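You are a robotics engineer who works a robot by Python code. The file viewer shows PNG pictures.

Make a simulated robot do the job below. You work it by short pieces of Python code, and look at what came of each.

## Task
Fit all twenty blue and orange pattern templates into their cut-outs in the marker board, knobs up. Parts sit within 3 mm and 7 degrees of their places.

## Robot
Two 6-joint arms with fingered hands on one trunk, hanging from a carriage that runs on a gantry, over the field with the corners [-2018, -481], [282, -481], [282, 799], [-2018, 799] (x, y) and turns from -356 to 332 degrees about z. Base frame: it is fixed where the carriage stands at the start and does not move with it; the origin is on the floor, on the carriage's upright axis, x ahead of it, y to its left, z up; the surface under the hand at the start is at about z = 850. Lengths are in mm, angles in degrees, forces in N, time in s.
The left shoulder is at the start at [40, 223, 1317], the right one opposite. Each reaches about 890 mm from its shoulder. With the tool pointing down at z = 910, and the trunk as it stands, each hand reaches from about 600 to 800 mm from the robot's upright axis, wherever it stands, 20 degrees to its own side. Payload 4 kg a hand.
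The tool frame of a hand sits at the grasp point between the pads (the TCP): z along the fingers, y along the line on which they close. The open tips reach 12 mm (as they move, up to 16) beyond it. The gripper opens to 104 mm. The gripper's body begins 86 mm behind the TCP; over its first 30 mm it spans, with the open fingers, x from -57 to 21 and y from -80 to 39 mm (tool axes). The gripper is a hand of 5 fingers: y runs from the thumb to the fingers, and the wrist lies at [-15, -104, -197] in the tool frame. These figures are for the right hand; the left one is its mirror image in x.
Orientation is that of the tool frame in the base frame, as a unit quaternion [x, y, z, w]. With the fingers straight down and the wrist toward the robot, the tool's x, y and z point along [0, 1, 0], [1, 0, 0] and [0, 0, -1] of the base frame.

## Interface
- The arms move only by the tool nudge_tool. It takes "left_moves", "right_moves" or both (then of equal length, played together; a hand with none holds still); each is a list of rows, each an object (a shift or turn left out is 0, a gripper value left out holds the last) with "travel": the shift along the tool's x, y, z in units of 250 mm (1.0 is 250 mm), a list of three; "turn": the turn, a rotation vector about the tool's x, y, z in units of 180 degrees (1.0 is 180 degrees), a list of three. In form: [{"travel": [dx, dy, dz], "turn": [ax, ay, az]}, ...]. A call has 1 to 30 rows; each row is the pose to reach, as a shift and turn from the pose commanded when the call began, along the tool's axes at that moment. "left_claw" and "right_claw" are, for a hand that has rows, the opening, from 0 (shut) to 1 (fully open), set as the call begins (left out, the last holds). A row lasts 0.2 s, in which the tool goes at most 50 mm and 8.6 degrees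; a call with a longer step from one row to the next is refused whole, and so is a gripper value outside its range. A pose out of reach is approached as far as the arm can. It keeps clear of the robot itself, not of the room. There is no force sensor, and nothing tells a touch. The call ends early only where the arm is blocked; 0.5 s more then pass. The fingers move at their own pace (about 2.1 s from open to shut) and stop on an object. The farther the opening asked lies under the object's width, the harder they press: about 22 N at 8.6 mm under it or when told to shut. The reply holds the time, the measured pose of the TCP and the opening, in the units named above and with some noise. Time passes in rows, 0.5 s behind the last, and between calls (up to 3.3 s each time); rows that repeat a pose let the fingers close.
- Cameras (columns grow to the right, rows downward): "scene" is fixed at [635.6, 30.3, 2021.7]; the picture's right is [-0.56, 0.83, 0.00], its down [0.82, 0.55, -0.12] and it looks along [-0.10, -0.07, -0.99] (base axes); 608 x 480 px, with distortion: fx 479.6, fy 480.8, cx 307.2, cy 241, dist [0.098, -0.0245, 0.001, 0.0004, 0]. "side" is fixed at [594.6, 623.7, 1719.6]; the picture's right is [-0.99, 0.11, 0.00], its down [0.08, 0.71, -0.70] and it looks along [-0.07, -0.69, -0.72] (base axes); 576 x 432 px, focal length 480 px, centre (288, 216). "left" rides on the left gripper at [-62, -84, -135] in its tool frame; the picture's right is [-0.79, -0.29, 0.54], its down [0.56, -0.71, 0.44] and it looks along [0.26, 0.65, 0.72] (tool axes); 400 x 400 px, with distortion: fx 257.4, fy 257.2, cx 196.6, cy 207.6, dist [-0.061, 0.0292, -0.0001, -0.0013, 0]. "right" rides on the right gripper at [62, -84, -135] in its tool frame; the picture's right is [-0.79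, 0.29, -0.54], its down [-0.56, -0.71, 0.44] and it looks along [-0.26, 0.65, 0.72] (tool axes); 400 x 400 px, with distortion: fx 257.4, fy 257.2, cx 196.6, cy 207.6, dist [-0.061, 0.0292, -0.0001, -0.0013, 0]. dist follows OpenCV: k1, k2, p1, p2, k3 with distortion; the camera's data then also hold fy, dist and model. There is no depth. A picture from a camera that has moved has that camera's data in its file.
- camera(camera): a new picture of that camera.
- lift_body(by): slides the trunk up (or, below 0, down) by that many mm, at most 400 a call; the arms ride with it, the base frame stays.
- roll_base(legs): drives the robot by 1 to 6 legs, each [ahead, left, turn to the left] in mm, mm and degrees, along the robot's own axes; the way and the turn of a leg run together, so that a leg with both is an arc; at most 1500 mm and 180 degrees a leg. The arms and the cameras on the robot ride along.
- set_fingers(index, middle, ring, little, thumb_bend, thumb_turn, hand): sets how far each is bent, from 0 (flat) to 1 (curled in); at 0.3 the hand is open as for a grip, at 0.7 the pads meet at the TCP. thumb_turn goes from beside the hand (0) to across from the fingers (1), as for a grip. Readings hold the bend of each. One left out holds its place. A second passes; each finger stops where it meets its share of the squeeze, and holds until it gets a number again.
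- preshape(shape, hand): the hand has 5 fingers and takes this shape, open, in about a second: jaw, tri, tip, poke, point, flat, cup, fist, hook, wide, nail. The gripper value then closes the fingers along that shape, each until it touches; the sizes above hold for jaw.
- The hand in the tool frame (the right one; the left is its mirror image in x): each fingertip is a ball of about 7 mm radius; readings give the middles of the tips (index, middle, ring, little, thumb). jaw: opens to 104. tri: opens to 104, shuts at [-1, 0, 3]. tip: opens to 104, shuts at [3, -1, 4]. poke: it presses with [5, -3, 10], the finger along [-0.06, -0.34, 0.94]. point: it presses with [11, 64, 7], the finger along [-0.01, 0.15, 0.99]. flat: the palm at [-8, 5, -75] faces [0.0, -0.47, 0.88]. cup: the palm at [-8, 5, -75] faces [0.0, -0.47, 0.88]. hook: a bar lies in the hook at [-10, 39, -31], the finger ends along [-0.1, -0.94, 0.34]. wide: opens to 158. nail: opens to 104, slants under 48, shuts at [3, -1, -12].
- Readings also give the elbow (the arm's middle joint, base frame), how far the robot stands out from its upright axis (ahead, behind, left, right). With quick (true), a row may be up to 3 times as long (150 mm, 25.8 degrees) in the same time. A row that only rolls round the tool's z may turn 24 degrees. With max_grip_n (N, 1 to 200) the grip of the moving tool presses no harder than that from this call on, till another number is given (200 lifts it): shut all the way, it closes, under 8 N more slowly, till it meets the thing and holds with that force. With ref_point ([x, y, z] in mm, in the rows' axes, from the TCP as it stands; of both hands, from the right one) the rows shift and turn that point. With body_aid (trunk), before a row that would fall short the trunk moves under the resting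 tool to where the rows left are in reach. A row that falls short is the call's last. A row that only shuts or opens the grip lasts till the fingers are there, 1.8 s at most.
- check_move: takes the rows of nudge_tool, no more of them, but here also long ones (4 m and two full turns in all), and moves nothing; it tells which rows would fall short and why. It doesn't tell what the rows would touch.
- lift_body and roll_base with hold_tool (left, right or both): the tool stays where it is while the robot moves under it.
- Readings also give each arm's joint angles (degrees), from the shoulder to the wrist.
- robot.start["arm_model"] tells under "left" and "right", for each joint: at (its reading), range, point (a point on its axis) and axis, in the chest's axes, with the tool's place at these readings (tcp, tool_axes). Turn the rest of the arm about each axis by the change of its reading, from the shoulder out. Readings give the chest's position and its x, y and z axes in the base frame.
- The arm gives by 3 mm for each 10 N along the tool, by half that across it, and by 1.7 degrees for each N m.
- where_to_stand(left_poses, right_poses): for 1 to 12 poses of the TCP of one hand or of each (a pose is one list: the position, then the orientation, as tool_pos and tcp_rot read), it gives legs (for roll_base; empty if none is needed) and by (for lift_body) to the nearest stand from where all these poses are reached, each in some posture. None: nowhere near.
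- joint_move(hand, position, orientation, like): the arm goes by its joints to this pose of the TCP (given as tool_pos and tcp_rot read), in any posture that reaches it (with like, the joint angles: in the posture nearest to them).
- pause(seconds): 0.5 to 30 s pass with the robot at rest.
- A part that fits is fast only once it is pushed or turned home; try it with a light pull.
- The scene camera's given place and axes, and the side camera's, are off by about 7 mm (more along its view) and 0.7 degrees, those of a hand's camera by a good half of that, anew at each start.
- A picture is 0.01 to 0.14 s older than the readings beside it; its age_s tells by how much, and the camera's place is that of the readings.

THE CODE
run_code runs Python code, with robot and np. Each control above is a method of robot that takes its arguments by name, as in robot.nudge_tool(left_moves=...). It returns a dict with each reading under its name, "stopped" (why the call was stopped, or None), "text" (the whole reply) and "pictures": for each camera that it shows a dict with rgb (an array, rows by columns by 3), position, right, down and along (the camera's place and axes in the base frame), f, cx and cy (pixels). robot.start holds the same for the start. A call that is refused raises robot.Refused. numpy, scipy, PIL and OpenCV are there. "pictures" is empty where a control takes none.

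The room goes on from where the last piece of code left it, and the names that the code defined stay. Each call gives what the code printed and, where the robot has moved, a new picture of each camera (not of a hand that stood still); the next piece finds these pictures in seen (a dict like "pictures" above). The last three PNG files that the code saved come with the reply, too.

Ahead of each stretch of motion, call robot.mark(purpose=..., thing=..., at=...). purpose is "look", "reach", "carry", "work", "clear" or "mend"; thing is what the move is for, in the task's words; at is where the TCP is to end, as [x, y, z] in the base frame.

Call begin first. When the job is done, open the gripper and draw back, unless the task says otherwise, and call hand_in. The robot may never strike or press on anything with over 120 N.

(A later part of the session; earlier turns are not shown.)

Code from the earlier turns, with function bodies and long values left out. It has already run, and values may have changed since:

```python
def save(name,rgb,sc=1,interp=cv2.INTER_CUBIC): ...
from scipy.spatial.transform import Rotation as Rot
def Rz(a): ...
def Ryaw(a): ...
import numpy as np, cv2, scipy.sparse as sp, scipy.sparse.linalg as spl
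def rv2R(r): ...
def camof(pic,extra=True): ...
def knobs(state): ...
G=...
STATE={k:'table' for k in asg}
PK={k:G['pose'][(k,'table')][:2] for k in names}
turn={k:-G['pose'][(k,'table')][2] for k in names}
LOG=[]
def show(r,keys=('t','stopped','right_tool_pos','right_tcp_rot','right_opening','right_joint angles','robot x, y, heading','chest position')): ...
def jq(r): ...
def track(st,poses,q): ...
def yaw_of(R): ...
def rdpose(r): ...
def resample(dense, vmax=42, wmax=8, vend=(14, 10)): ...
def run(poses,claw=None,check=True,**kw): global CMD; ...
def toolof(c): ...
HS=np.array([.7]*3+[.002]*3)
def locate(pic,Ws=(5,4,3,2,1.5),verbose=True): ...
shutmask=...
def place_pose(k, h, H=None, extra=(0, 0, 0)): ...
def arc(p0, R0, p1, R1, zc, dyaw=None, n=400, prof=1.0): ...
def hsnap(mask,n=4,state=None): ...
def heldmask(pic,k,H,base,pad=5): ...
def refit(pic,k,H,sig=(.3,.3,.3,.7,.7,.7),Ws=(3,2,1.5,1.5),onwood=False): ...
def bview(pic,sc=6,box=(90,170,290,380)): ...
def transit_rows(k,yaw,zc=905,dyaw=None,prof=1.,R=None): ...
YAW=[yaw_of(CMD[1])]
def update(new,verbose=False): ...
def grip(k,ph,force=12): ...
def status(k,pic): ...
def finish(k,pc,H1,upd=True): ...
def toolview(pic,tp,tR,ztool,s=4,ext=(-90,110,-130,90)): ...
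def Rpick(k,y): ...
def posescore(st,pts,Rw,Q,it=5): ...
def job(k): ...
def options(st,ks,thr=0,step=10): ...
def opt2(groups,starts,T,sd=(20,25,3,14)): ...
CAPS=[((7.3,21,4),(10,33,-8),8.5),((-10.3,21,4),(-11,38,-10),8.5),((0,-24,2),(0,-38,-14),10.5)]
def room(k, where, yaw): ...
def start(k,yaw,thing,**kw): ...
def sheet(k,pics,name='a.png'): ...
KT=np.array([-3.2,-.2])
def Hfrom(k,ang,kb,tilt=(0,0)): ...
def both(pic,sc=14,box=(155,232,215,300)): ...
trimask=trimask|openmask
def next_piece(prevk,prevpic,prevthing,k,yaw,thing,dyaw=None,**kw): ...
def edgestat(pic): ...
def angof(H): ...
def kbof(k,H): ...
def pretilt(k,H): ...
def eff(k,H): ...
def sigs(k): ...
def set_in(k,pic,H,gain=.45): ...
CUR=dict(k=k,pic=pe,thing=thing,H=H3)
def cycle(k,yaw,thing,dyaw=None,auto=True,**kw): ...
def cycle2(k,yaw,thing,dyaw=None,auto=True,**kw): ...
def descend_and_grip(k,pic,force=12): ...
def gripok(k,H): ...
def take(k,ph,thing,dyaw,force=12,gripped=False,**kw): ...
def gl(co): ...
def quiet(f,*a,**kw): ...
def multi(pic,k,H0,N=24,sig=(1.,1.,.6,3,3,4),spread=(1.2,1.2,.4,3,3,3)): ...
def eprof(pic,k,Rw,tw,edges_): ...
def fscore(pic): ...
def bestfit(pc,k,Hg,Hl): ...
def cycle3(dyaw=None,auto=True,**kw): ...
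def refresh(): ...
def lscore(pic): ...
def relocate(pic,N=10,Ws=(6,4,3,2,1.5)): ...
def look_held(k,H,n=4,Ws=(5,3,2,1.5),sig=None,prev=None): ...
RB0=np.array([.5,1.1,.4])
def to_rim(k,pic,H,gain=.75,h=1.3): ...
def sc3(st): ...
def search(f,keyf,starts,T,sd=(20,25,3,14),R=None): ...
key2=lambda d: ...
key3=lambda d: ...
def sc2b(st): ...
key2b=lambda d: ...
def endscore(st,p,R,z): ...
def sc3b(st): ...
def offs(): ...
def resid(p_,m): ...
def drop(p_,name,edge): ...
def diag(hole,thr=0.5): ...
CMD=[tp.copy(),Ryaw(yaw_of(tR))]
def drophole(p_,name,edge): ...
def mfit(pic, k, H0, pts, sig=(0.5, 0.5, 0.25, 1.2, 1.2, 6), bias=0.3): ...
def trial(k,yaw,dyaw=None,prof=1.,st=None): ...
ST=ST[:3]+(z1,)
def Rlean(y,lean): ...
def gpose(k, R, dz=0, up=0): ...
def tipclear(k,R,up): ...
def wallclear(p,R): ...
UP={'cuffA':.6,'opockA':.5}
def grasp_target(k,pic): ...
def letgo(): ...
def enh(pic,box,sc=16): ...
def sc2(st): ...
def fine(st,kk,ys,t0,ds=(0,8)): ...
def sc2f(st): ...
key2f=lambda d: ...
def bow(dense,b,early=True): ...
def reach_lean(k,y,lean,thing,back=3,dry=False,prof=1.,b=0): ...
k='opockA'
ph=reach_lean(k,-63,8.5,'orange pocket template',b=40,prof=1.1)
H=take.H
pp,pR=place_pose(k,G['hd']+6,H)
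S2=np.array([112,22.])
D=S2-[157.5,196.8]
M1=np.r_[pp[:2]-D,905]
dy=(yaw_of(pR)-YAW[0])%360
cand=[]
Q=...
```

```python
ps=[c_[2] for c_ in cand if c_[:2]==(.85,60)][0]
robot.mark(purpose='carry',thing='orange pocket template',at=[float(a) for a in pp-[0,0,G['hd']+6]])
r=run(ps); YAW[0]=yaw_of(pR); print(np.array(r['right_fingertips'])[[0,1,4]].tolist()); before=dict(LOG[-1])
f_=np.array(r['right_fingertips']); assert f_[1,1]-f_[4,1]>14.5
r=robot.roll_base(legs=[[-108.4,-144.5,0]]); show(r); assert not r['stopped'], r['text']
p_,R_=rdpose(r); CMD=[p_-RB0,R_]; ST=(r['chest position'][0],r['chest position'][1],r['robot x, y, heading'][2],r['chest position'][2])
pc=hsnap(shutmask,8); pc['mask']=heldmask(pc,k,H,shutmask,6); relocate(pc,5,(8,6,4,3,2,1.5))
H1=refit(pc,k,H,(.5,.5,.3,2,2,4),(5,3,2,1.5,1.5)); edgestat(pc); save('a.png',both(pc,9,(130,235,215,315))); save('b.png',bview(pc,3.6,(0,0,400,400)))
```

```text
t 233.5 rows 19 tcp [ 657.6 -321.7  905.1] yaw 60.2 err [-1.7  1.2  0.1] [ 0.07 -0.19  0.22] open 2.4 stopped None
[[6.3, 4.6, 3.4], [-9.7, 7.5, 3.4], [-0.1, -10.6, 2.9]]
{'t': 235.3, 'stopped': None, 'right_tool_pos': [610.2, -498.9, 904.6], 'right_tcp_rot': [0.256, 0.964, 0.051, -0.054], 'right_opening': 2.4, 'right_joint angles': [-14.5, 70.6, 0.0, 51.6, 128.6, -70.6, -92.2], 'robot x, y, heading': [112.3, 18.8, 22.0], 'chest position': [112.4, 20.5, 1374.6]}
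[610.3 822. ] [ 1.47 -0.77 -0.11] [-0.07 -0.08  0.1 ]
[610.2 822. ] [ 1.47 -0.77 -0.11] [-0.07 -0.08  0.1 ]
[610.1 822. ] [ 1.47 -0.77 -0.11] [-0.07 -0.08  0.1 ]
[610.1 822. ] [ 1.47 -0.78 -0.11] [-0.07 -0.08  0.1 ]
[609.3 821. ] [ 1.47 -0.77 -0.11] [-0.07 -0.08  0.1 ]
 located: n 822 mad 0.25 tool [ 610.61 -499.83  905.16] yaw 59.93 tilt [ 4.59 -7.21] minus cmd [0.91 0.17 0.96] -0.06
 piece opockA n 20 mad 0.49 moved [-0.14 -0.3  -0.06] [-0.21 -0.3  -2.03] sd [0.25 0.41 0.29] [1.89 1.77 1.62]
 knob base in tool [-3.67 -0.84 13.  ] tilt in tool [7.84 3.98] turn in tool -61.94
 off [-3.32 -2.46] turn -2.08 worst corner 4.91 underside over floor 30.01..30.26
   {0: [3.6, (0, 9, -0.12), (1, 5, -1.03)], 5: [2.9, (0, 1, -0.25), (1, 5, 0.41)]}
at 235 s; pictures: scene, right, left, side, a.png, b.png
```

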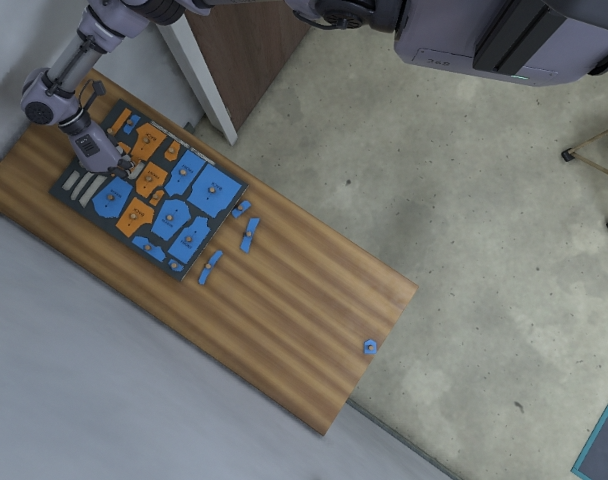

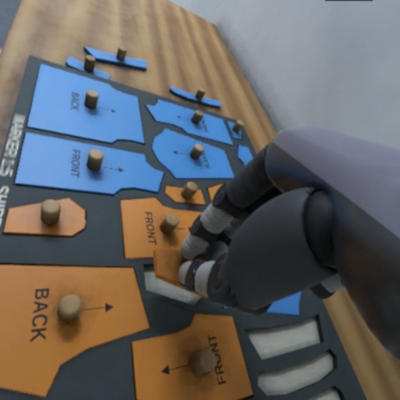

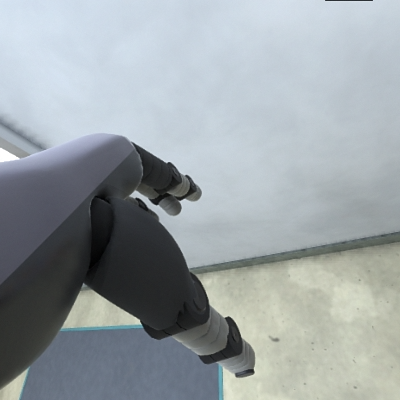

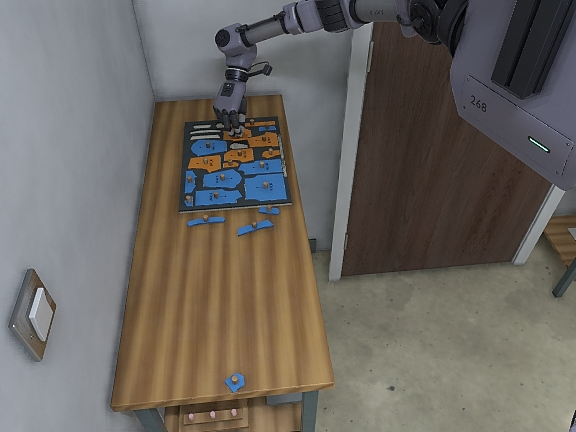

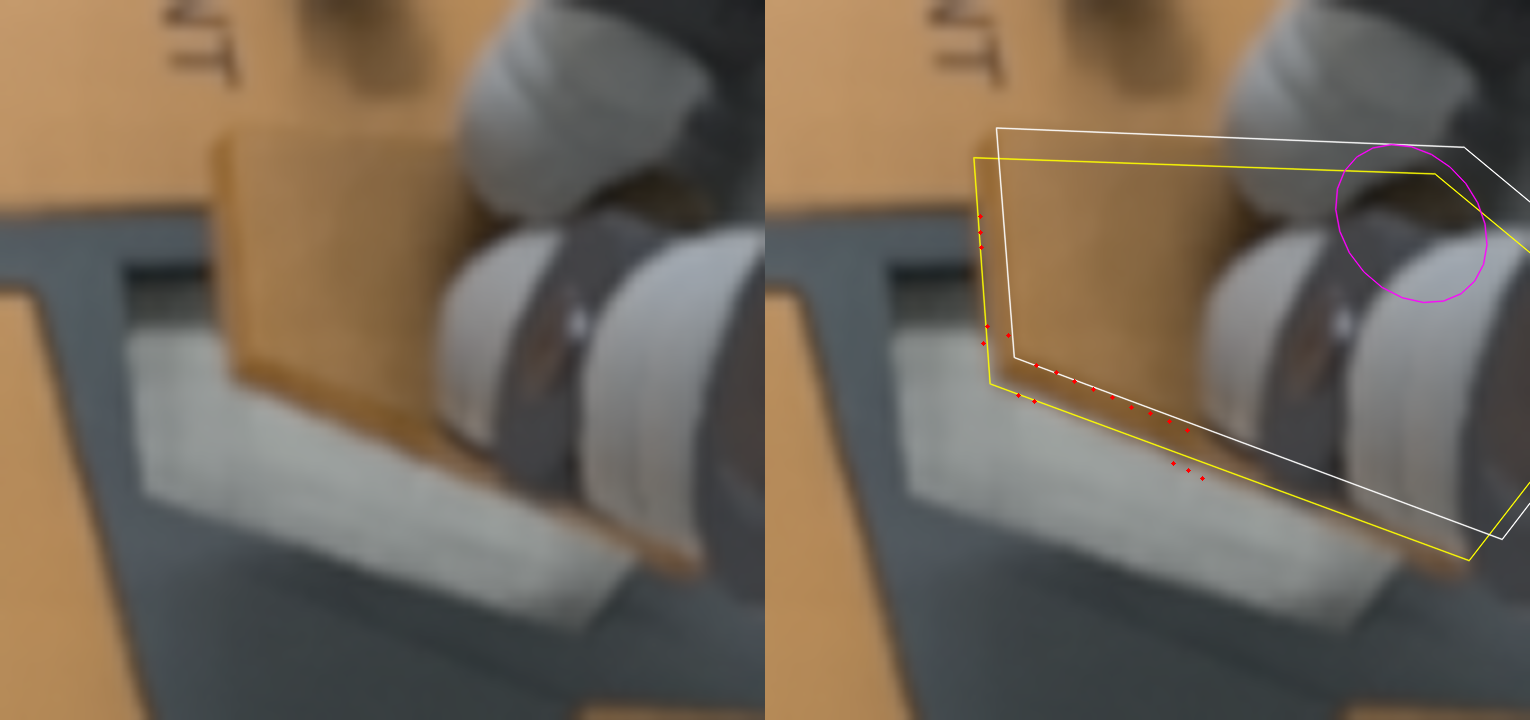

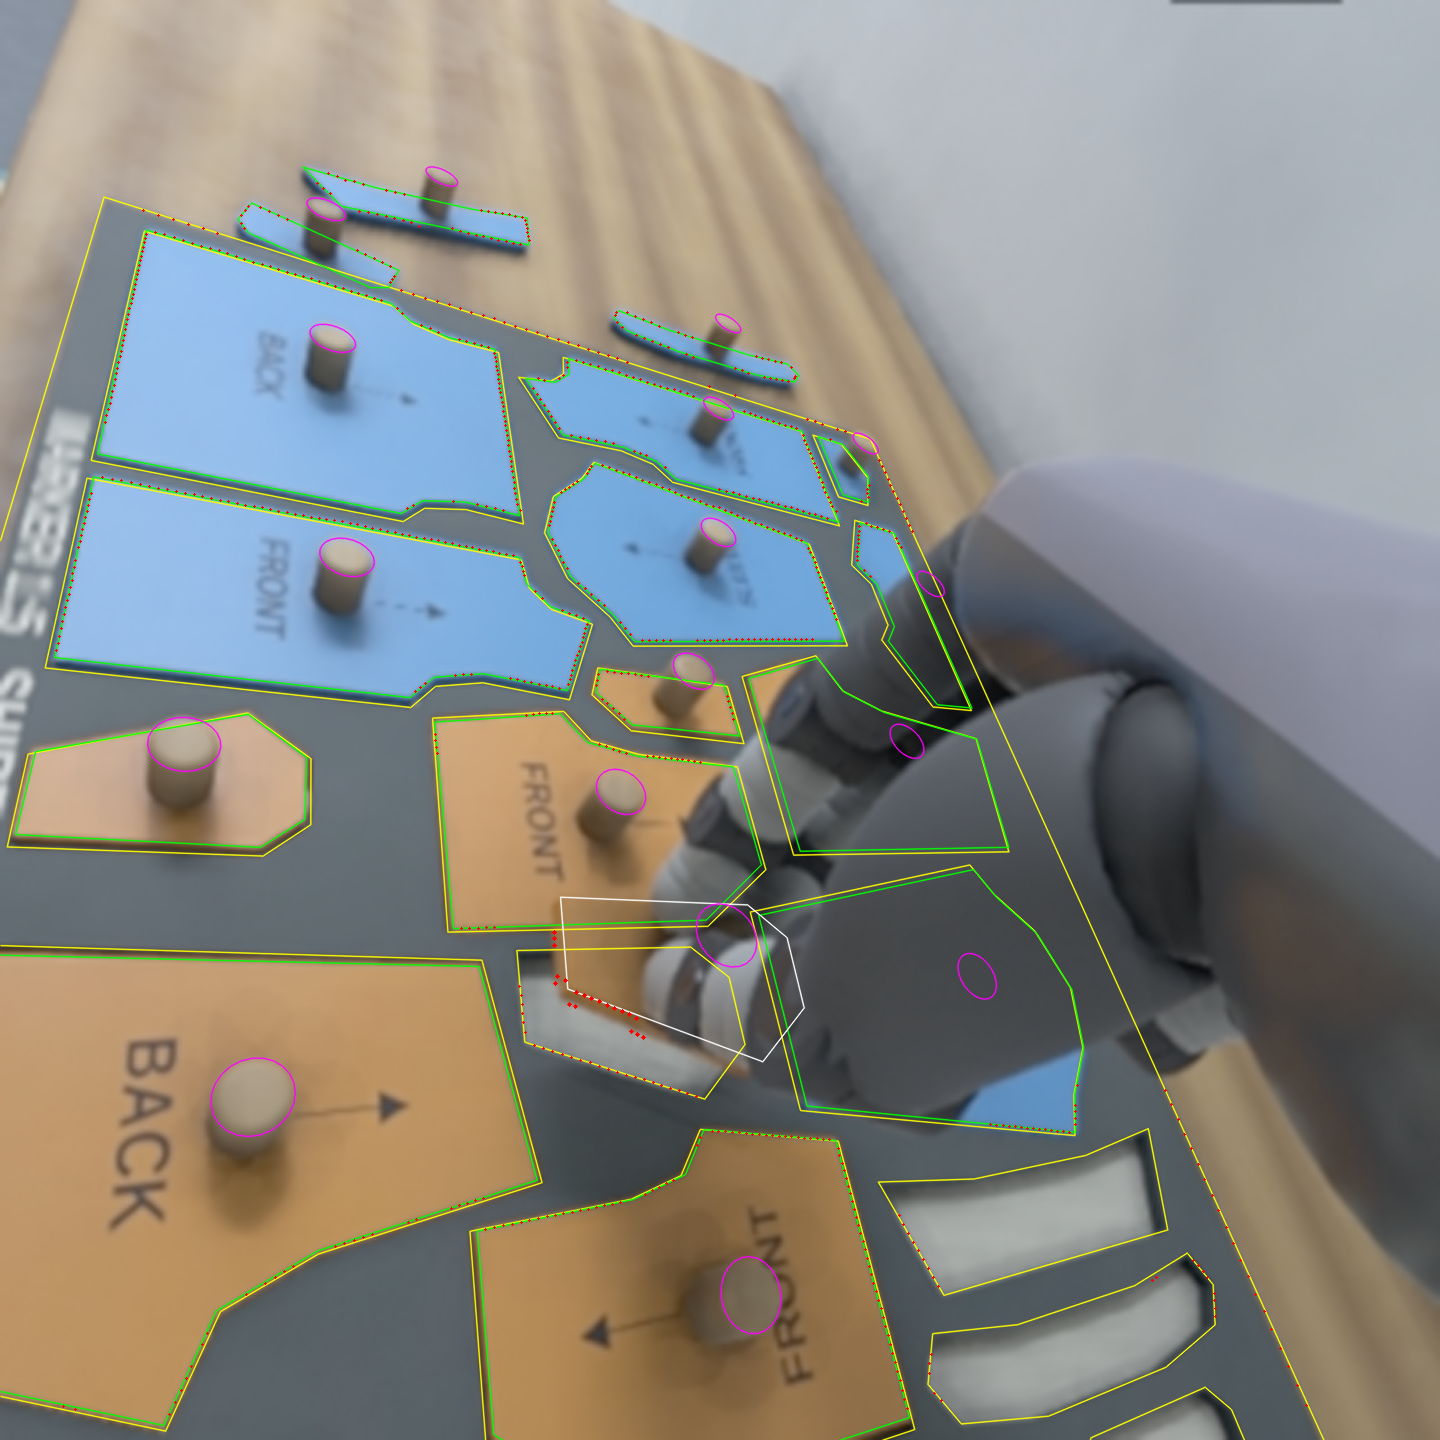

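```python
def cross(v,i0,i1):
    # half-level crossing of a profile between its ends
    s=v[i0:i1+1].astype(float); h=(s[0]+s[-1])/2; j=np.nonzero((s[:-1]-h)*(s[1:]-h)<=0)[0]; j=j[np.argmax(np.abs(np.diff(s))[j])]
    return i0+j+(h-s[j])/(s[j+1]-s[j])
a=pc['img']; chm=a[...,0]-a[...,2]; pts=[]
for x_ in (159,163,167,171,175,179,183,197,200):
    yc=277.5+(x_-156)*(298.5-277.5)/(205-156); y0=int(round(yc)); pts.append((0,0,(x_,cross(chm[:,x_],y0-2,y0+4))))
for x_ in (160,165,170,175,178): pts.append((4,5,(x_,cross(a[:,x_,0],246,254))))
for y_ in (253,256): pts.append((5,0,(cross(a[y_,:,1],149,154),y_)))
for y_ in (261,263,273,275): pts.append((5,0,(cross(chm[y_],150,157+(y_>270)),y_)))
print([(e,np.round(u_,1).tolist()) for e,z,u_ in pts])
H1=mfit(pc,k,Hfrom(k,-62,(-3.7,-.7,12.95),(7.3,3.9)),pts,sig=(.6,.6,.3,2,2,6),bias=.25); save('a.png',both(pc,9,(130,235,215,315)))
```

```text
[(0, [159.0, 278.6]), (0, [163.0, 280.1]), (0, [167.0, 281.9]), (0, [171.0, 283.7]), (0, [175.0, 285.6]), (0, [179.0, 287.4]), (0, [183.0, 289.2]), (0, [197.0, 295.7]), (0, [200.0, 296.9]), (4, [160.0, 248.6]), (4, [165.0, 250.2]), (4, [170.0, 252.5]), (4, [175.0, 251.0]), (4, [178.0, 250.4]), (5, [152.7, 253.0]), (5, [152.8, 256.0]), (5, [153.3, 261.0]), (5, [153.5, 263.0]), (5, [154.6, 273.0]), (5, [154.9, 275.0])]
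res [-0.16 -0.32 -0.26 -0.24 -0.12 -0.09  0.05  0.38  0.24  0.58 -0.44 -2.01
  0.08  1.01  0.15  0.24  0.15  0.15 -0.2  -0.26] sd [0.13 0.16 0.29 1.04 0.87 0.67]
 knob base in tool [-4.24 -1.94 13.18] tilt in tool [ 6.64 12.12] turn in tool -65.29
 off [-3.83 -4.24] turn -4.90 worst corner 7.65 underside over floor 27.12..32.25
at 235 s; pictures: a.png
```

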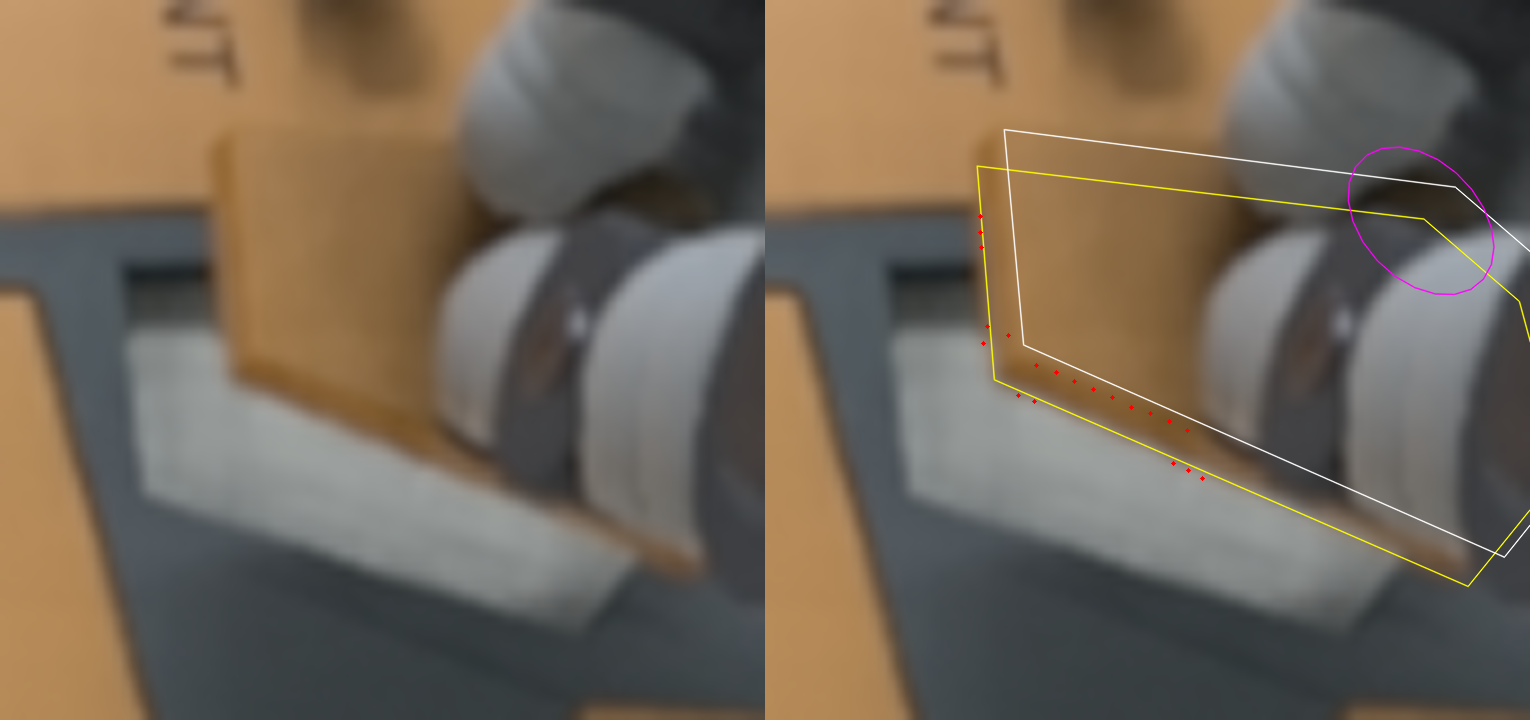

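```python
pts=[p for p in pts if p[0]!=4]+[(4,5,(160,248.7)),(4,5,(178,250.1))]
H1=mfit(pc,k,Hfrom(k,-62,(-3.7,-.7,12.95),(7.3,3.9)),pts,sig=(.6,.6,.3,1.5,1.5,6),bias=.25); save('b.png',both(pc,9,(130,235,215,315)))
tp,tR=toolof(camof(pc)); print(tp-CMD[0],Rot.from_matrix(tR@CMD[1].T).as_rotvec(degrees=True))
wv=Rot.from_matrix(tR@CMD[1].T).as_rotvec(); CMD=[CMD[0]+.8*(tp-CMD[0]),rv2R(.5*wv)@CMD[1]]
a_,R_=place_pose(k,G['hd']+2.5,H1); wv=Rot.from_matrix(R_@CMD[1].T).as_rotvec(); print(a_,yaw_of(R_),room(k,'board',yaw_of(R_)),track(ST,[(a_-[0,0,7],R_)],jq(LOG[-1])))
assert abs(np.degrees(H1[0][1,2])-4)<4
z0=CMD[0][2]; ps=[(np.r_[(CMD[0]+(a_-CMD[0])*f)[:2],z0+(a_[2]-z0)*g_],rv2R(wv*f)@CMD[1]) for f,g_ in((.6,.35),(1,.8),(1,1))]
run(ps); YAW[0]=yaw_of(R_)
pd_,H2=look_held(k,H1,8,sig=(.5,.5,.3,1.5,1.5,3),prev=pc); edgestat(pd_); save('a.png',both(pd_,9,(130,235,215,315)))
```

```text
res [-0.13 -0.28 -0.22 -0.19 -0.08 -0.03  0.11  0.45  0.32  0.36  0.39  0.19
  0.14 -0.43 -0.53 -0.41  0.15] sd [0.14 0.15 0.29 1.09 1.02 0.64]
 knob base in tool [-3.95 -1.71 13.09] tilt in tool [4.71 7.59] turn in tool -64.14
 off [-3.91 -3.47] turn -3.76 worst corner 6.73 underside over floor 28.10..31.94
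[0.90701743 0.16790528 0.96324069] [-0.01242662  0.13273767 -0.05475349]
[ 613.05390704 -497.0857196   881.83281617] 63.898125825326716 -0.3 (array([9.32675018]), array([[  -0.30080338,   62.69932926,   38.65350035,  118.06511727,
         -78.76775485, -102.16335988]]))
t 236.4 rows 3 tcp [ 614.  -496.2  881.2] yaw 64.0 err [ 0.9  0.9 -0.6] [-0.12 -0.02  0.05] open 3.4 stopped None
 located: n 730 mad 0.27 tool [ 612.81 -496.79  881.71] yaw 63.88 tilt [ 0.99 -8.79] minus cmd [-0.25  0.3  -0.13] -0.01
 piece opockA n 55 mad 0.32 moved [-0.06 -0.1   0.01] [0.91 0.15 1.91] sd [0.21 0.32 0.28] [1.09 1.3  1.24]
 knob base in tool [-3.86 -1.7  13.09] tilt in tool [4.18 6.86] turn in tool -62.28
 off [-0.36  0.4 ] turn 1.90 worst corner 1.28 underside over floor 6.31..6.87
   {0: [4.0, (0, 8, -0.23), (1, 16, -0.1)], 4: [0.0, (0, 10, -0.23)], 5: [3.5, (0, 8, 0.15), (1, 13, 0.2)]}
at 236 s; pictures: scene, right, side, b.png, a.png
```

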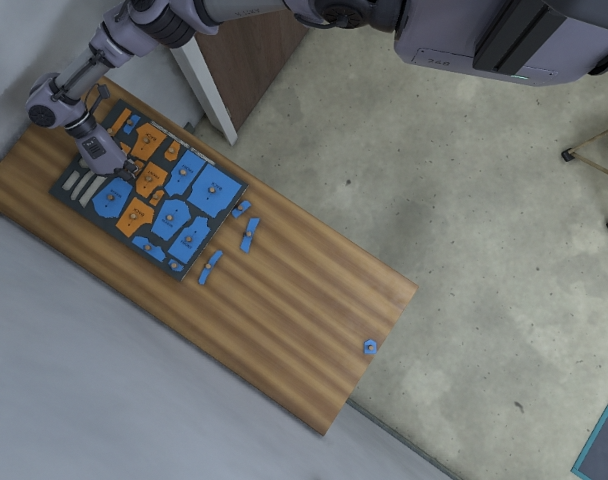

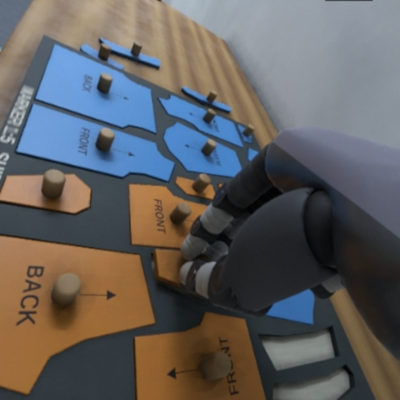

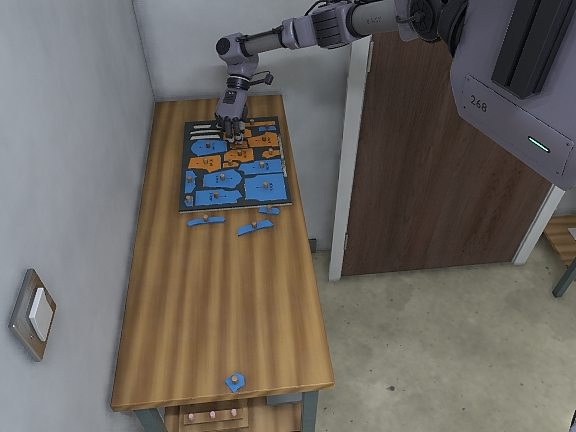

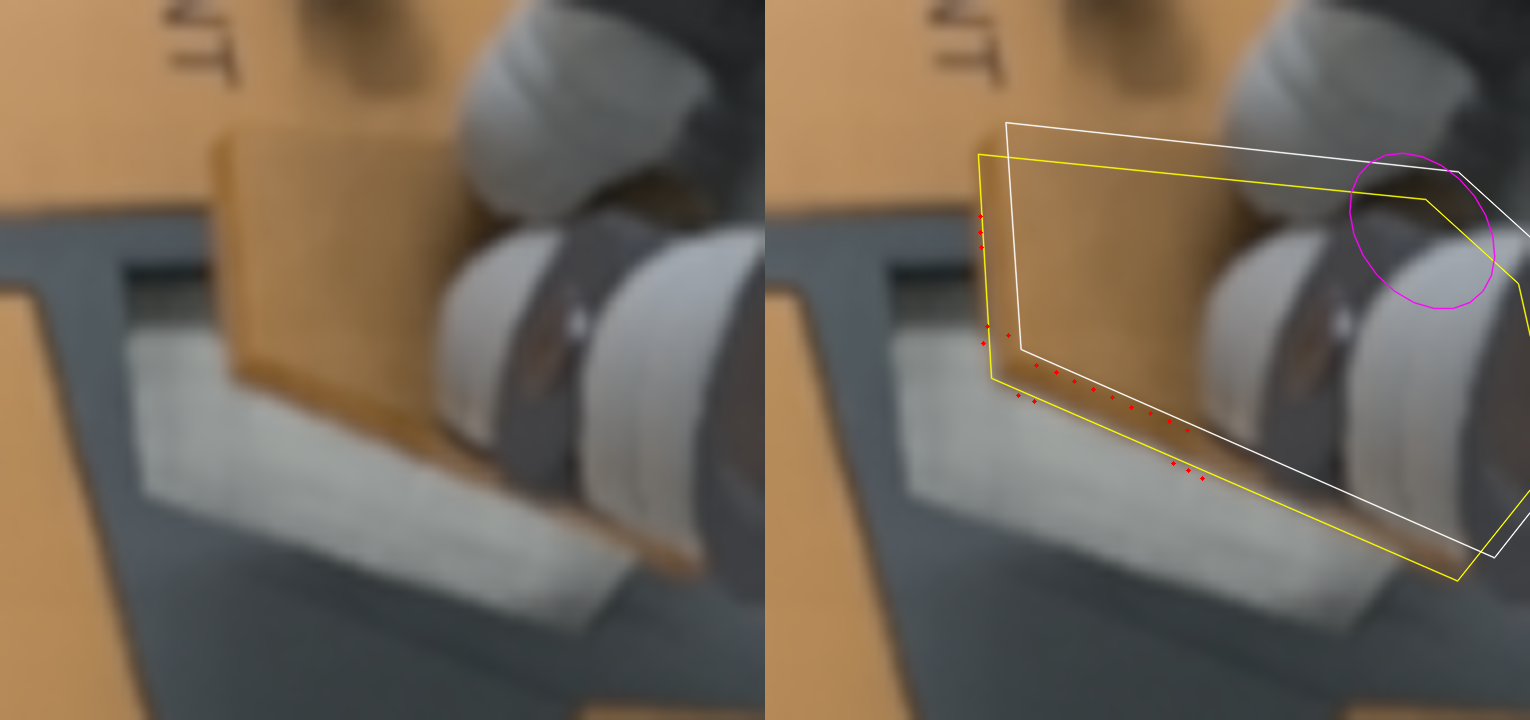

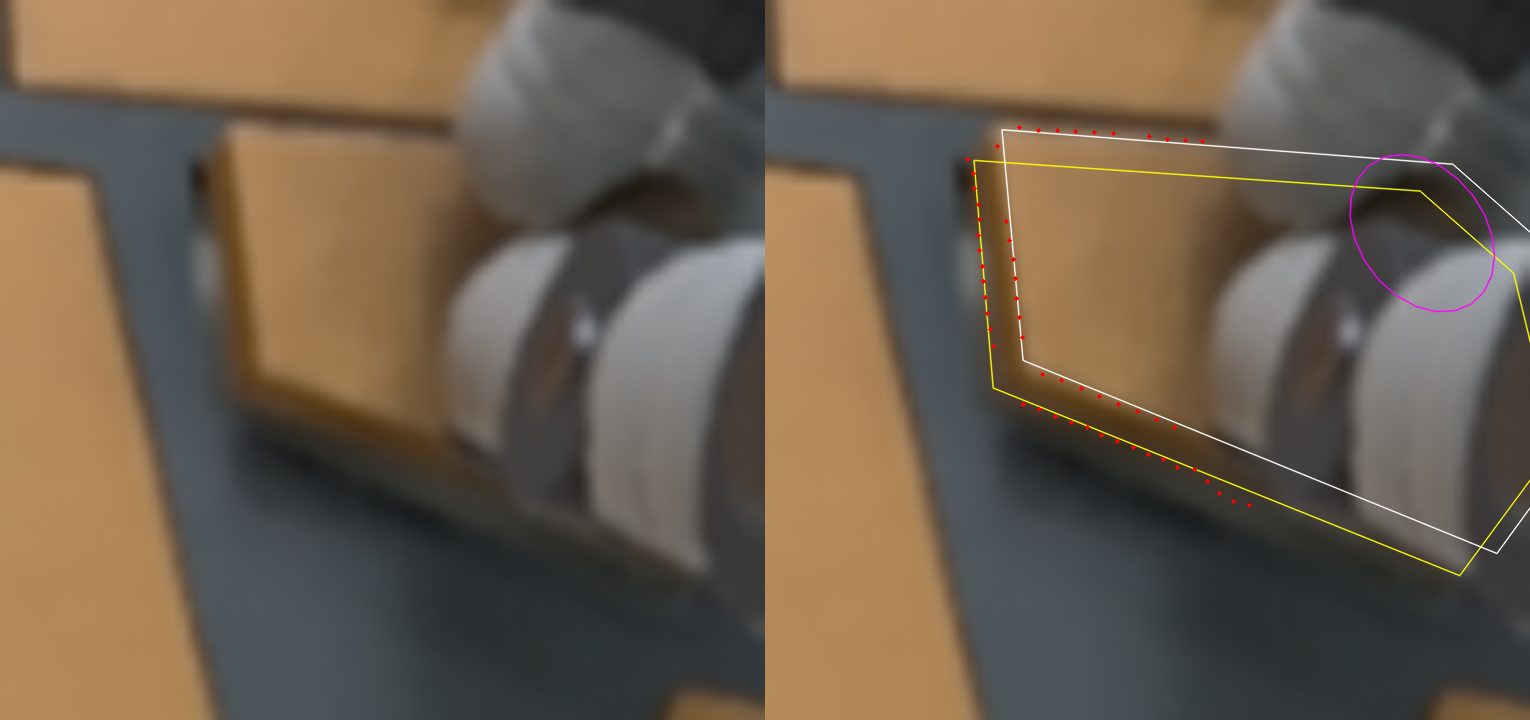

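```python
def room2(k,tp,R,op=.225):
    KN=knobs({a:b for a,b in STATE.items() if a!=k}); out=[]; dy=(.225-op)*52
    for a,b,r_ in CAPS:
        best=99
        for s in np.linspace(0,1,6):
            X=np.array(a)*(1-s)+np.array(b)*s; X[1]-=np.sign(X[1])*dy*(1-.25*s); X=tp+R@X; dh=np.maximum(np.linalg.norm(KN[:,:2]-X[:2],axis=1)-6,0); dz=np.maximum(X[2]-KN[:,2]-14,0); best=min(best,(np.hypot(dh,dz)-r_).min())
        out.append(round(float(best),1))
    return out
H3=Hfrom(k,-62.9,(-3.85,-1.5,12.95),(4.8,6.3))
pe,H=set_in(k,pd_,H3,gain=.5); CUR.update(k=k,pic=pe,H=H); edgestat(pe); save('a.png',both(pe,9,(130,235,215,315)))
for op in(.225,.19,.17): print(op,room2(k,*CMD,op))
```

```text
t 237.5 rows 4 tcp [ 614.2 -496.5  875.7] yaw 62.9 err [0.8 0.6 1. ] [ 0.16 -0.02  0.3 ] open 3.5 stopped None
 located: n 753 mad 0.25 tool [ 613.49 -496.92  874.73] yaw 62.86 tilt [ 1.39 -7.93] minus cmd [0.13 0.2  0.03] 0.22
 piece opockA n 7 mad 0.08 moved [-0.01 -0.11 -0.04] [-0.42 -0.28  0.54] sd [0.48 0.41 0.39] [1.3  1.89 1.47]
 knob base in tool [-3.97 -1.65 12.96] tilt in tool [5.22 6.52] turn in tool -62.23
 off [ 0.34 -0.1 ] turn 0.77 worst corner 0.59 underside over floor -0.44..-0.08
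   {0: [0.7, (0, 2, -0.04)], 4: [0.0, (0, 1, 0.04), (1, 4, 0.02)]}
0.225 [4.0, 19.1, 17.6]
0.19 [4.9, 19.5, 18.0]
0.17 [5.3, 19.7, 18.3]
at 237 s; pictures: scene, right, side, a.png
```

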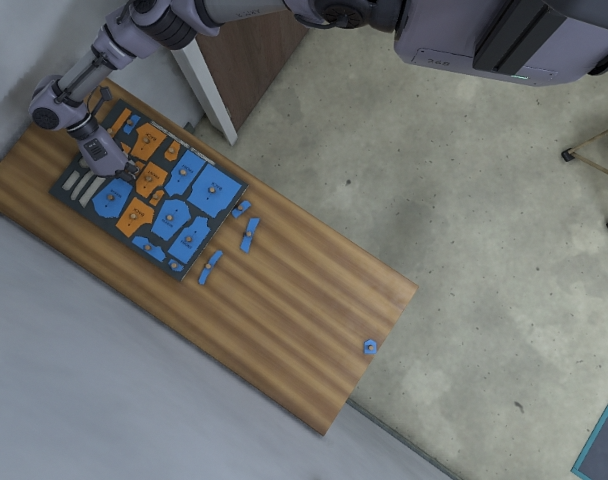

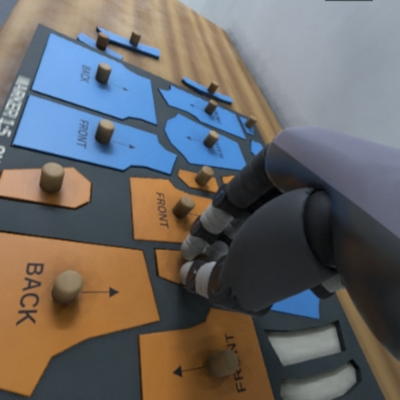

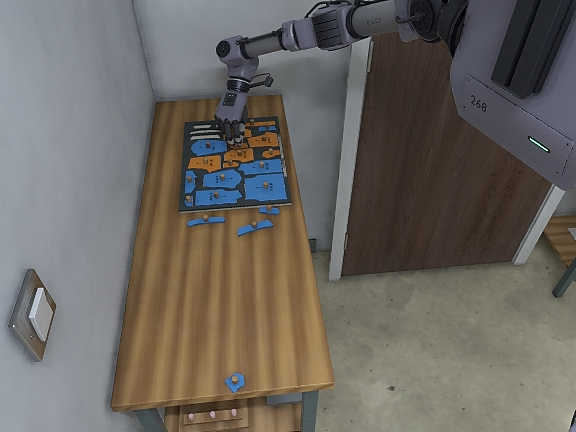

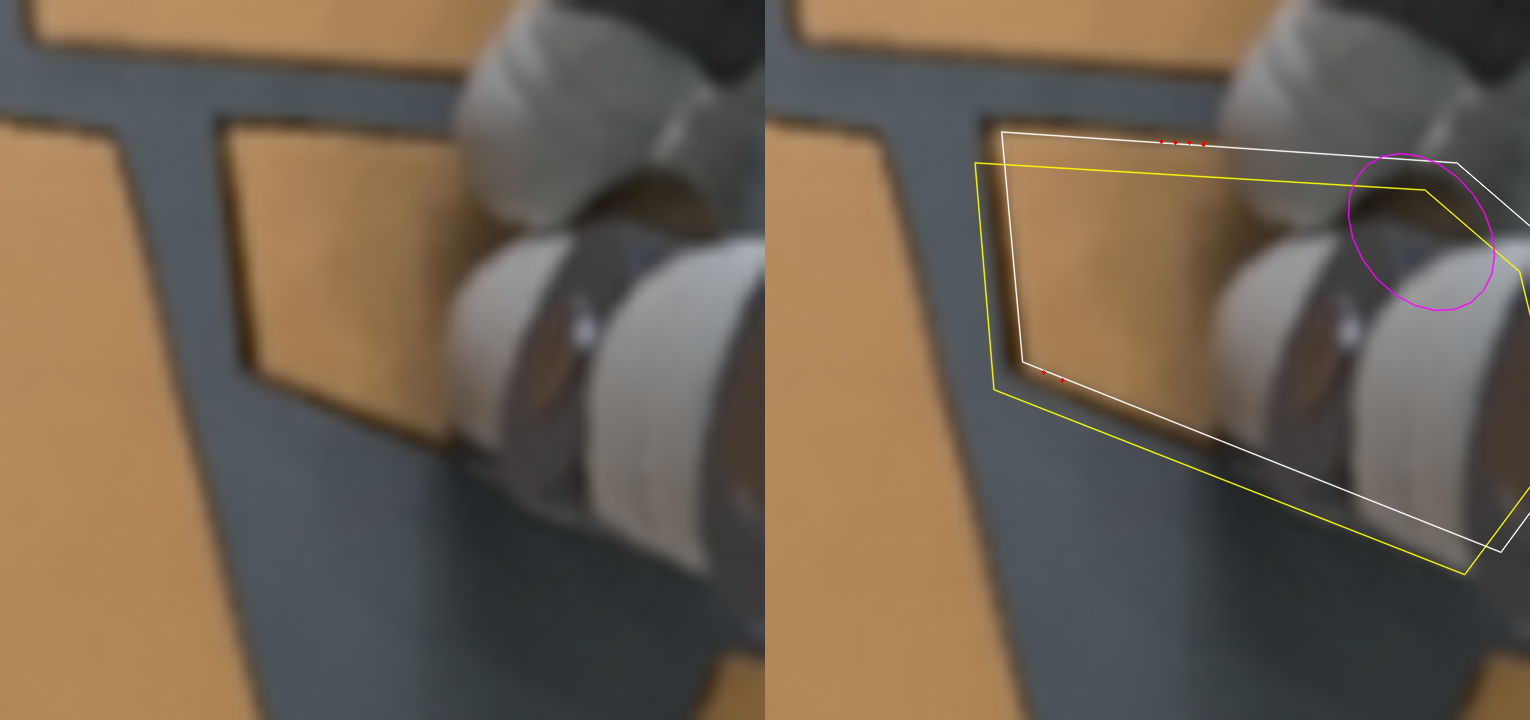

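```python
print(ST)
oo=options(ST,['stand','collar','pocket','cuffB'],2)
for kk in oo: print(kk,[(int(a[0]),a[1],int(a[2])) for a in oo[kk]])
print(fine(ST,'pocket',np.arange(100,137,4),turn['pocket']-360),fine(ST,'cuffB',np.arange(138,171,4),turn['cuffB']))
S0=dict(STATE); P0=dict(G['pose'])
def put(kk): STATE[kk]='board'; G['pose'][(kk,'board')]=np.r_[G['cen'][G['hole'][kk]],0.]
for order in (['cuffB','stand','collar','pocket'],['collar','stand','cuffB','pocket']):
    put('opockA')
    for kk in order:
        ys=range(-70,11,10) if kk!='pocket' else range(-110,-69,10)
        print(kk,[(y,room(kk,'board',y)) for y in ys]); put(kk)
    STATE.update(S0); G['pose']=dict(P0); print()
print([(y,room('cuffB','table',y)) for y in(140,146,152)],[(y,room('collar','table',y)) for y in(-40,-20,0)])
```

```text
(112.4, 20.5, 22.0, 1374.6)
stand [(2, -100, -103), (8, -90, -93), (13, -80, -83), (17, -70, -73), (19, -60, -63), (20, -50, -53), (21, -40, -43), (21, -30, -33), (17, -20, -23), (13, -10, -13), (10, 0, -3), (9, 10, 6), (7, 20, 16)]
collar [(6, -80, -95), (11, -70, -85), (12, -60, -75), (14, -50, -65), (17, -40, -55), (22, -30, -45), (24, -20, -35), (21, -10, -25), (12, 0, -15), (3, 10, -5)]
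pocket [(3, 120, -94), (3, 130, -84)]
cuffB []
(5.9, 128) (4.4, 146)
cuffB [(-70, 56.1), (-60, 57.7), (-50, 60.8), (-40, 63.8), (-30, 61.6), (-20, 61.0), (-10, 62.2), (0, 64.9), (10, 68.9)]
stand [(-70, -6.7), (-60, -8.5), (-50, -8.5), (-40, -7.9), (-30, -3.7), (-20, 0.1), (-10, 4.0), (0, 7.9), (10, 11.7)]
collar [(-70, -8.5), (-60, -6.7), (-50, -2.8), (-40, 1.1), (-30, 5.0), (-20, 8.9), (-10, 12.6), (0, 16.1), (10, 18.6)]
pocket [(-110, 18.3), (-100, 23.5), (-90, 28.3), (-80, 28.4), (-70, 23.1)]

collar [(-70, 5.8), (-60, 7.6), (-50, 11.4), (-40, 16.2), (-30, 21.4), (-20, 26.3), (-10, 30.7), (0, 34.8), (10, 35.0)]
stand [(-70, -9.2), (-60, -4.9), (-50, -0.8), (-40, 3.3), (-30, 7.3), (-20, 11.2), (-10, 14.8), (0, 12.0), (10, 8.1)]
cuffB [(-70, -10.5), (-60, -10.5), (-50, -10.5), (-40, -6.1), (-30, -1.9), (-20, 2.2), (-10, 6.3), (0, 10.2), (10, 14.0)]
pocket [(-110, 18.3), (-100, 23.5), (-90, 28.3), (-80, 28.4), (-70, 23.1)]

[(140, 42.5), (146, 46.2), (152, 50.0)] [(-40, 48.1), (-20, 50.8), (0, 41.1)]
at 237 s; pictures: none, as the robot has not moved
```

```python
k='cuffB'
def carry_rows(p0,R0,p1,R1,dy,prof=1.,b=0,early=False,zc=905): return resample(bow(arc(p0,R0,p1,R1,zc,dy,prof=prof),b,early),vend=(5,8))
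for y in (138,142,146,150,154):
    ps=transit_rows(k,y); sc,Q=track(ST,ps+[(ps[-1][0]-[0,0,24],ps[-1][1])],jq(LOG[-1])); hp,hR=ps[-1]; print(y,'reach',sc.round(0).astype(int).tolist(),Q[-1].round(0))
    for d in (2,8):
        dy=turn[k]+d; R1=Rz(dy)@hR; p1=np.r_[G['cen']['cuff1'],885]-R1@np.r_[KT,0]; best=None
        for prof in (1,.8,1.3):
            for b in (0,40):
                ps2=carry_rows(hp-[0,0,24],hR,p1,R1,dy,prof,b,None); s2,Q2=track(ST,ps2+[(p1-[0,0,11],R1)],Q[-1])
                v=np.sort(s2)[:4].mean()
                if best is None or v>best[0]+.5: best=(v,prof,b,s2.round(0).astype(int).tolist(),Q2[-1].round(0))
        print('   ',d,best[1:])
```

```text
138 reach [14, 17, 21, 24, 27, 30, 33, 36, 32, 26, 19, 14, 12, 11] [  -5.   41.   99.   76. -104. -105.]
    2 (1.3, 40, [11, 13, 17, 22, 27, 31, 30, 29, 28, 27, 26, 25, 25, 25, 25, 23, 19, 16, 15, 15, 17, 19, 20, 18, 17], array([ -4.,  57.,  53.,  49., -32.,  25.]))
    8 (1.3, 40, [11, 13, 18, 22, 27, 31, 30, 28, 27, 26, 25, 24, 24, 23, 23, 23, 21, 18, 16, 17, 18, 19, 17, 16], array([ -3.,  58.,  52.,  58., -31.,  12.]))
142 reach [14, 18, 21, 24, 27, 30, 33, 35, 29, 22, 15, 10, 8, 8] [  -3.   39.   99.   74. -107. -108.]
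    2 (1, 40, [8, 10, 17, 22, 28, 34, 34, 33, 32, 31, 30, 30, 29, 28, 24, 20, 17, 15, 14, 14, 16, 18, 19, 18, 16], array([ -4.,  58.,  52.,  55., -32.,  16.]))
    8 (1, 40, [8, 10, 17, 23, 28, 34, 34, 33, 31, 30, 29, 28, 28, 27, 26, 23, 19, 17, 16, 16, 18, 18, 17, 15], array([ -2.,  59.,  50.,  65., -32.,   2.]))
146 reach [14, 17, 20, 23, 26, 29, 31, 34, 30, 24, 17, 11, 6, 4, 4] [  -2.   38.   98.   72. -111. -111.]
    2 (1, 40, [4, 6, 13, 18, 24, 29, 34, 33, 31, 30, 29, 29, 28, 27, 27, 25, 21, 18, 16, 16, 16, 18, 19, 17, 15], array([ -3.,  58.,  51.,  62., -31.,   7.]))
    8 (1, 0, [4, 7, 15, 23, 30, 37, 35, 34, 33, 31, 30, 29, 28, 27, 24, 21, 18, 15, 15, 15, 17, 18, 16, 14], array([ -1.,  59.,  48.,  72., -33.,  -9.]))
150 reach [14, 17, 20, 23, 26, 29, 31, 32, 27, 21, 14, 7, 3, 1, 1] [  -1.   36.   98.   69. -114. -115.]
    2 (1, 0, [1, 3, 11, 18, 25, 32, 35, 34, 33, 32, 30, 29, 28, 27, 26, 23, 19, 16, 14, 13, 15, 17, 18, 16, 15], array([ -2.,  59.,  49.,  68., -32.,  -3.]))
    8 (1, 0, [1, 4, 11, 19, 26, 32, 35, 34, 32, 31, 29, 28, 27, 26, 25, 24, 23, 20, 19, 18, 19, 16, 14, 12], array([  2.,  59.,  45.,  78., -34., -19.]))
154 reach [14, 17, 20, 22, 25, 27, 30, 32, 28, 22, 16, 10, 3, -1, -2, -2] [   0.   34.   97.   67. -117. -118.]
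    2 (1, 0, [-2, 0, 7, 14, 21, 28, 34, 34, 32, 31, 30, 28, 27, 26, 25, 24, 24, 21, 19, 17, 17, 18, 17, 15, 13], array([  1.,  59.,  46.,  75., -33., -14.]))
    8 (1, 0, [-2, 0, 7, 15, 21, 28, 34, 33, 31, 30, 29, 27, 26, 25, 24, 23, 22, 21, 20, 19, 17, 15, 13, 10], array([  6.,  59.,  40.,  83., -37., -30.]))
at 237 s; pictures: none, as the robot has not moved
```

```python
print(G['H']['outer'].round(1),PK['cuffB'],PK['stand'],PK['collar'])
def edgeclear(k,y,op=.225):
    R=Ryaw(y); tp=gpose(k,R); d=(.225-op)*52; P=G['H']['outer']; out=[]
    for tip,far,r_ in (((7.3,19.3-d,4.6),(10,31-d,-8),7.3),((-9.6,19.5-d,4.4),(-11,34-d,-10),7.3),((.5,-20.3+d,2.4),(0,-36+d,-14),8)):
        best=99
        for s in np.linspace(0,1,6):
            X=tp+R@(np.array(tip)*(1-s)+np.array(far)*s); dh=max(-cv2.pointPolygonTest(P.astype(np.float32),(float(X[0]),float(X[1])),True),0); dz=max(X[2]-G['zt']-G['hf']-G['hd'],0); best=min(best,np.hypot(dh,dz)-r_)
        out.append(round(float(best),1))
    return out
for y in (130,137,145): print(y,edgeclear('cuffB',y),edgeclear('cuffB',y,.18))
print(edgeclear('stand',0),edgeclear('collar',-8))
```

```text
[[ 774.7 -633.1]
 [ 774.9 -249. ]
 [ 488.6 -248.7]
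 [ 488.8 -633.1]] [ 548.29915381 -230.33009512] [ 706.6985687  -211.39704068] [ 588.83127771 -177.04393224]
130 [19.4, 30.4, -2.8] [17.7, 28.7, -2.3]
137 [16.9, 29.4, -2.5] [15.3, 27.8, -1.7]
145 [13.9, 27.8, -1.5] [12.6, 26.5, -0.7]
[40.8, 24.0, 33.5] [72.2, 54.5, 70.4]
at 237 s; pictures: none, as the robot has not moved
```

```python
def Rthumb(y,lean): return Ryaw(y)@Rot.from_euler('x',lean,degrees=True).as_matrix()
def edgeclear2(k,R,up,op):
    tp=gpose(k,R,0,up); d=(.225-op)*52; P=G['H']['outer']; out=[]
    for tip,far,r_ in (((7.3,19.3-d,4.6),(10,31-d,-8),7),((-9.6,19.5-d,4.4),(-11,34-d,-10),7),((.5,-20.3+d,2.4),(0,-36+d,-14),7.3)):
        best=99
        for s in np.linspace(0,1,6):
            X=tp+R@(np.array(tip)*(1-s)+np.array(far)*s); dh=max(-cv2.pointPolygonTest(P.astype(np.float32),(float(X[0]),float(X[1])),True),0); dz=max(X[2]-G['zt']-G['hf']-G['hd'],0); best=min(best,np.hypot(dh,dz)-r_)
        out.append(round(float(best),1))
    return out
for y in (140,144,148):
    for lean in (0,3,4):
        R=Rthumb(y,lean); up=.3+lean*.15; g=gpose(k,R,0,up); ps=resample(arc(*CMD,g+[0,0,24],R,905,y-YAW[0]),vend=(8,10)); sc,Q=track(ST,ps+[(g,R)],jq(LOG[-1]))
        print(y,lean,'margin %.0f'%sc.min(),'thumb-edge',edgeclear2(k,R,up,.16)[2],edgeclear2(k,R,up,.185)[2],'tips over plate',tipclear(k,R,up))
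```

```text
140 0 margin 9 thumb-edge 0.0 -0.5 tips over plate [2.3 1.2 3.4 1.2 1.4 3.4]
140 3 margin 10 thumb-edge 1.1 0.7 tips over plate [2.5 1.2 4.4 0.6 0.8 4.9]
140 4 margin 11 thumb-edge 1.4 1.1 tips over plate [2.5 1.2 4.7 0.5 0.6 5.4]
144 0 margin 6 thumb-edge 0.5 0.0 tips over plate [2.3 1.2 3.4 1.2 1.4 3.4]
144 3 margin 7 thumb-edge 1.5 1.1 tips over plate [2.5 1.2 4.4 0.6 0.8 4.9]
144 4 margin 8 thumb-edge 1.9 1.5 tips over plate [2.5 1.2 4.7 0.5 0.6 5.4]
148 0 margin 3 thumb-edge 1.1 0.6 tips over plate [2.3 1.2 3.4 1.2 1.4 3.4]
148 3 margin 4 thumb-edge 2.1 1.7 tips over plate [2.5 1.2 4.4 0.6 0.8 4.9]
148 4 margin 5 thumb-edge 2.4 2.0 tips over plate [2.5 1.2 4.7 0.5 0.6 5.4]
at 237 s; pictures: none, as the robot has not moved
```

```python
def reach_R(k,y,R,thing,prof=1.,b=0,early=None,dry=False):
    g=gpose(k,R,0,UP.get(k,0)); ps=resample(bow(arc(*CMD,g+[0,0,24],R,905,y-YAW[0],prof=prof),b,early),vend=(8,10)); sc,Q=track(ST,ps+[(g,R)],jq(LOG[-1]))
    print('margins',sc.round(0).astype(int).tolist())
    if dry: return ps,g,R,Q[-1]
    assert sc.min()>3
    robot.mark(purpose='reach',thing=thing,at=[float(a) for a in g]); run(ps); YAW[0]=y
    pic=hsnap(trimask); locate(pic); pic['sig']=HS; return pic
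letgo()
k='cuffB'; UP[k]=.85; ph=reach_R(k,144,Rthumb(144,3.5),'blue cuff template'); CUR.update(k=k,thing='blue cuff template',ph=ph); print(lscore(ph)); save('a.png',bview(ph,4,(0,80,400,400)))
```

```text
t 238.9 rows 1 tcp [ 614.2 -496.4  875.4] yaw 62.8 err [0.8 0.7 0.7] [0.05 0.01 0.19] open 28.4 stopped None
 located: n 698 mad 0.24 tool [ 613.48 -496.85  874.35] yaw 62.87 tilt [ 1.43 -7.84] minus cmd [ 0.12  0.27 -0.36] 0.22
 piece opockA n 20 mad 0.11 moved [ 0.17 -0.17 -0.03] [-0.02 -0.06  0.54] sd [0.53 0.49 0.78] [1.26 0.96 1.  ]
 off [ 0.52 -0.27] turn 1.31 worst corner 1.05 underside over floor -0.06..-0.00
margins [14, 18, 21, 25, 28, 31, 34, 35, 30, 23, 15, 10, 8, 7]
t 242.0 rows 13 tcp [ 545.3 -232.1  892.5] yaw 143.9 err [-0.8  0.6 -0.8] [-0.07 -0.06 -0.1 ] open 24.4 stopped None
 located: n 243 mad 0.10 tool [ 546.33 -231.47  892.88] yaw 143.81 tilt [-2.85  1.95] minus cmd [ 0.21  1.22 -0.38] -0.19
(221.89895661857202, 243)
at 242 s; pictures: scene, right, side, a.png
```

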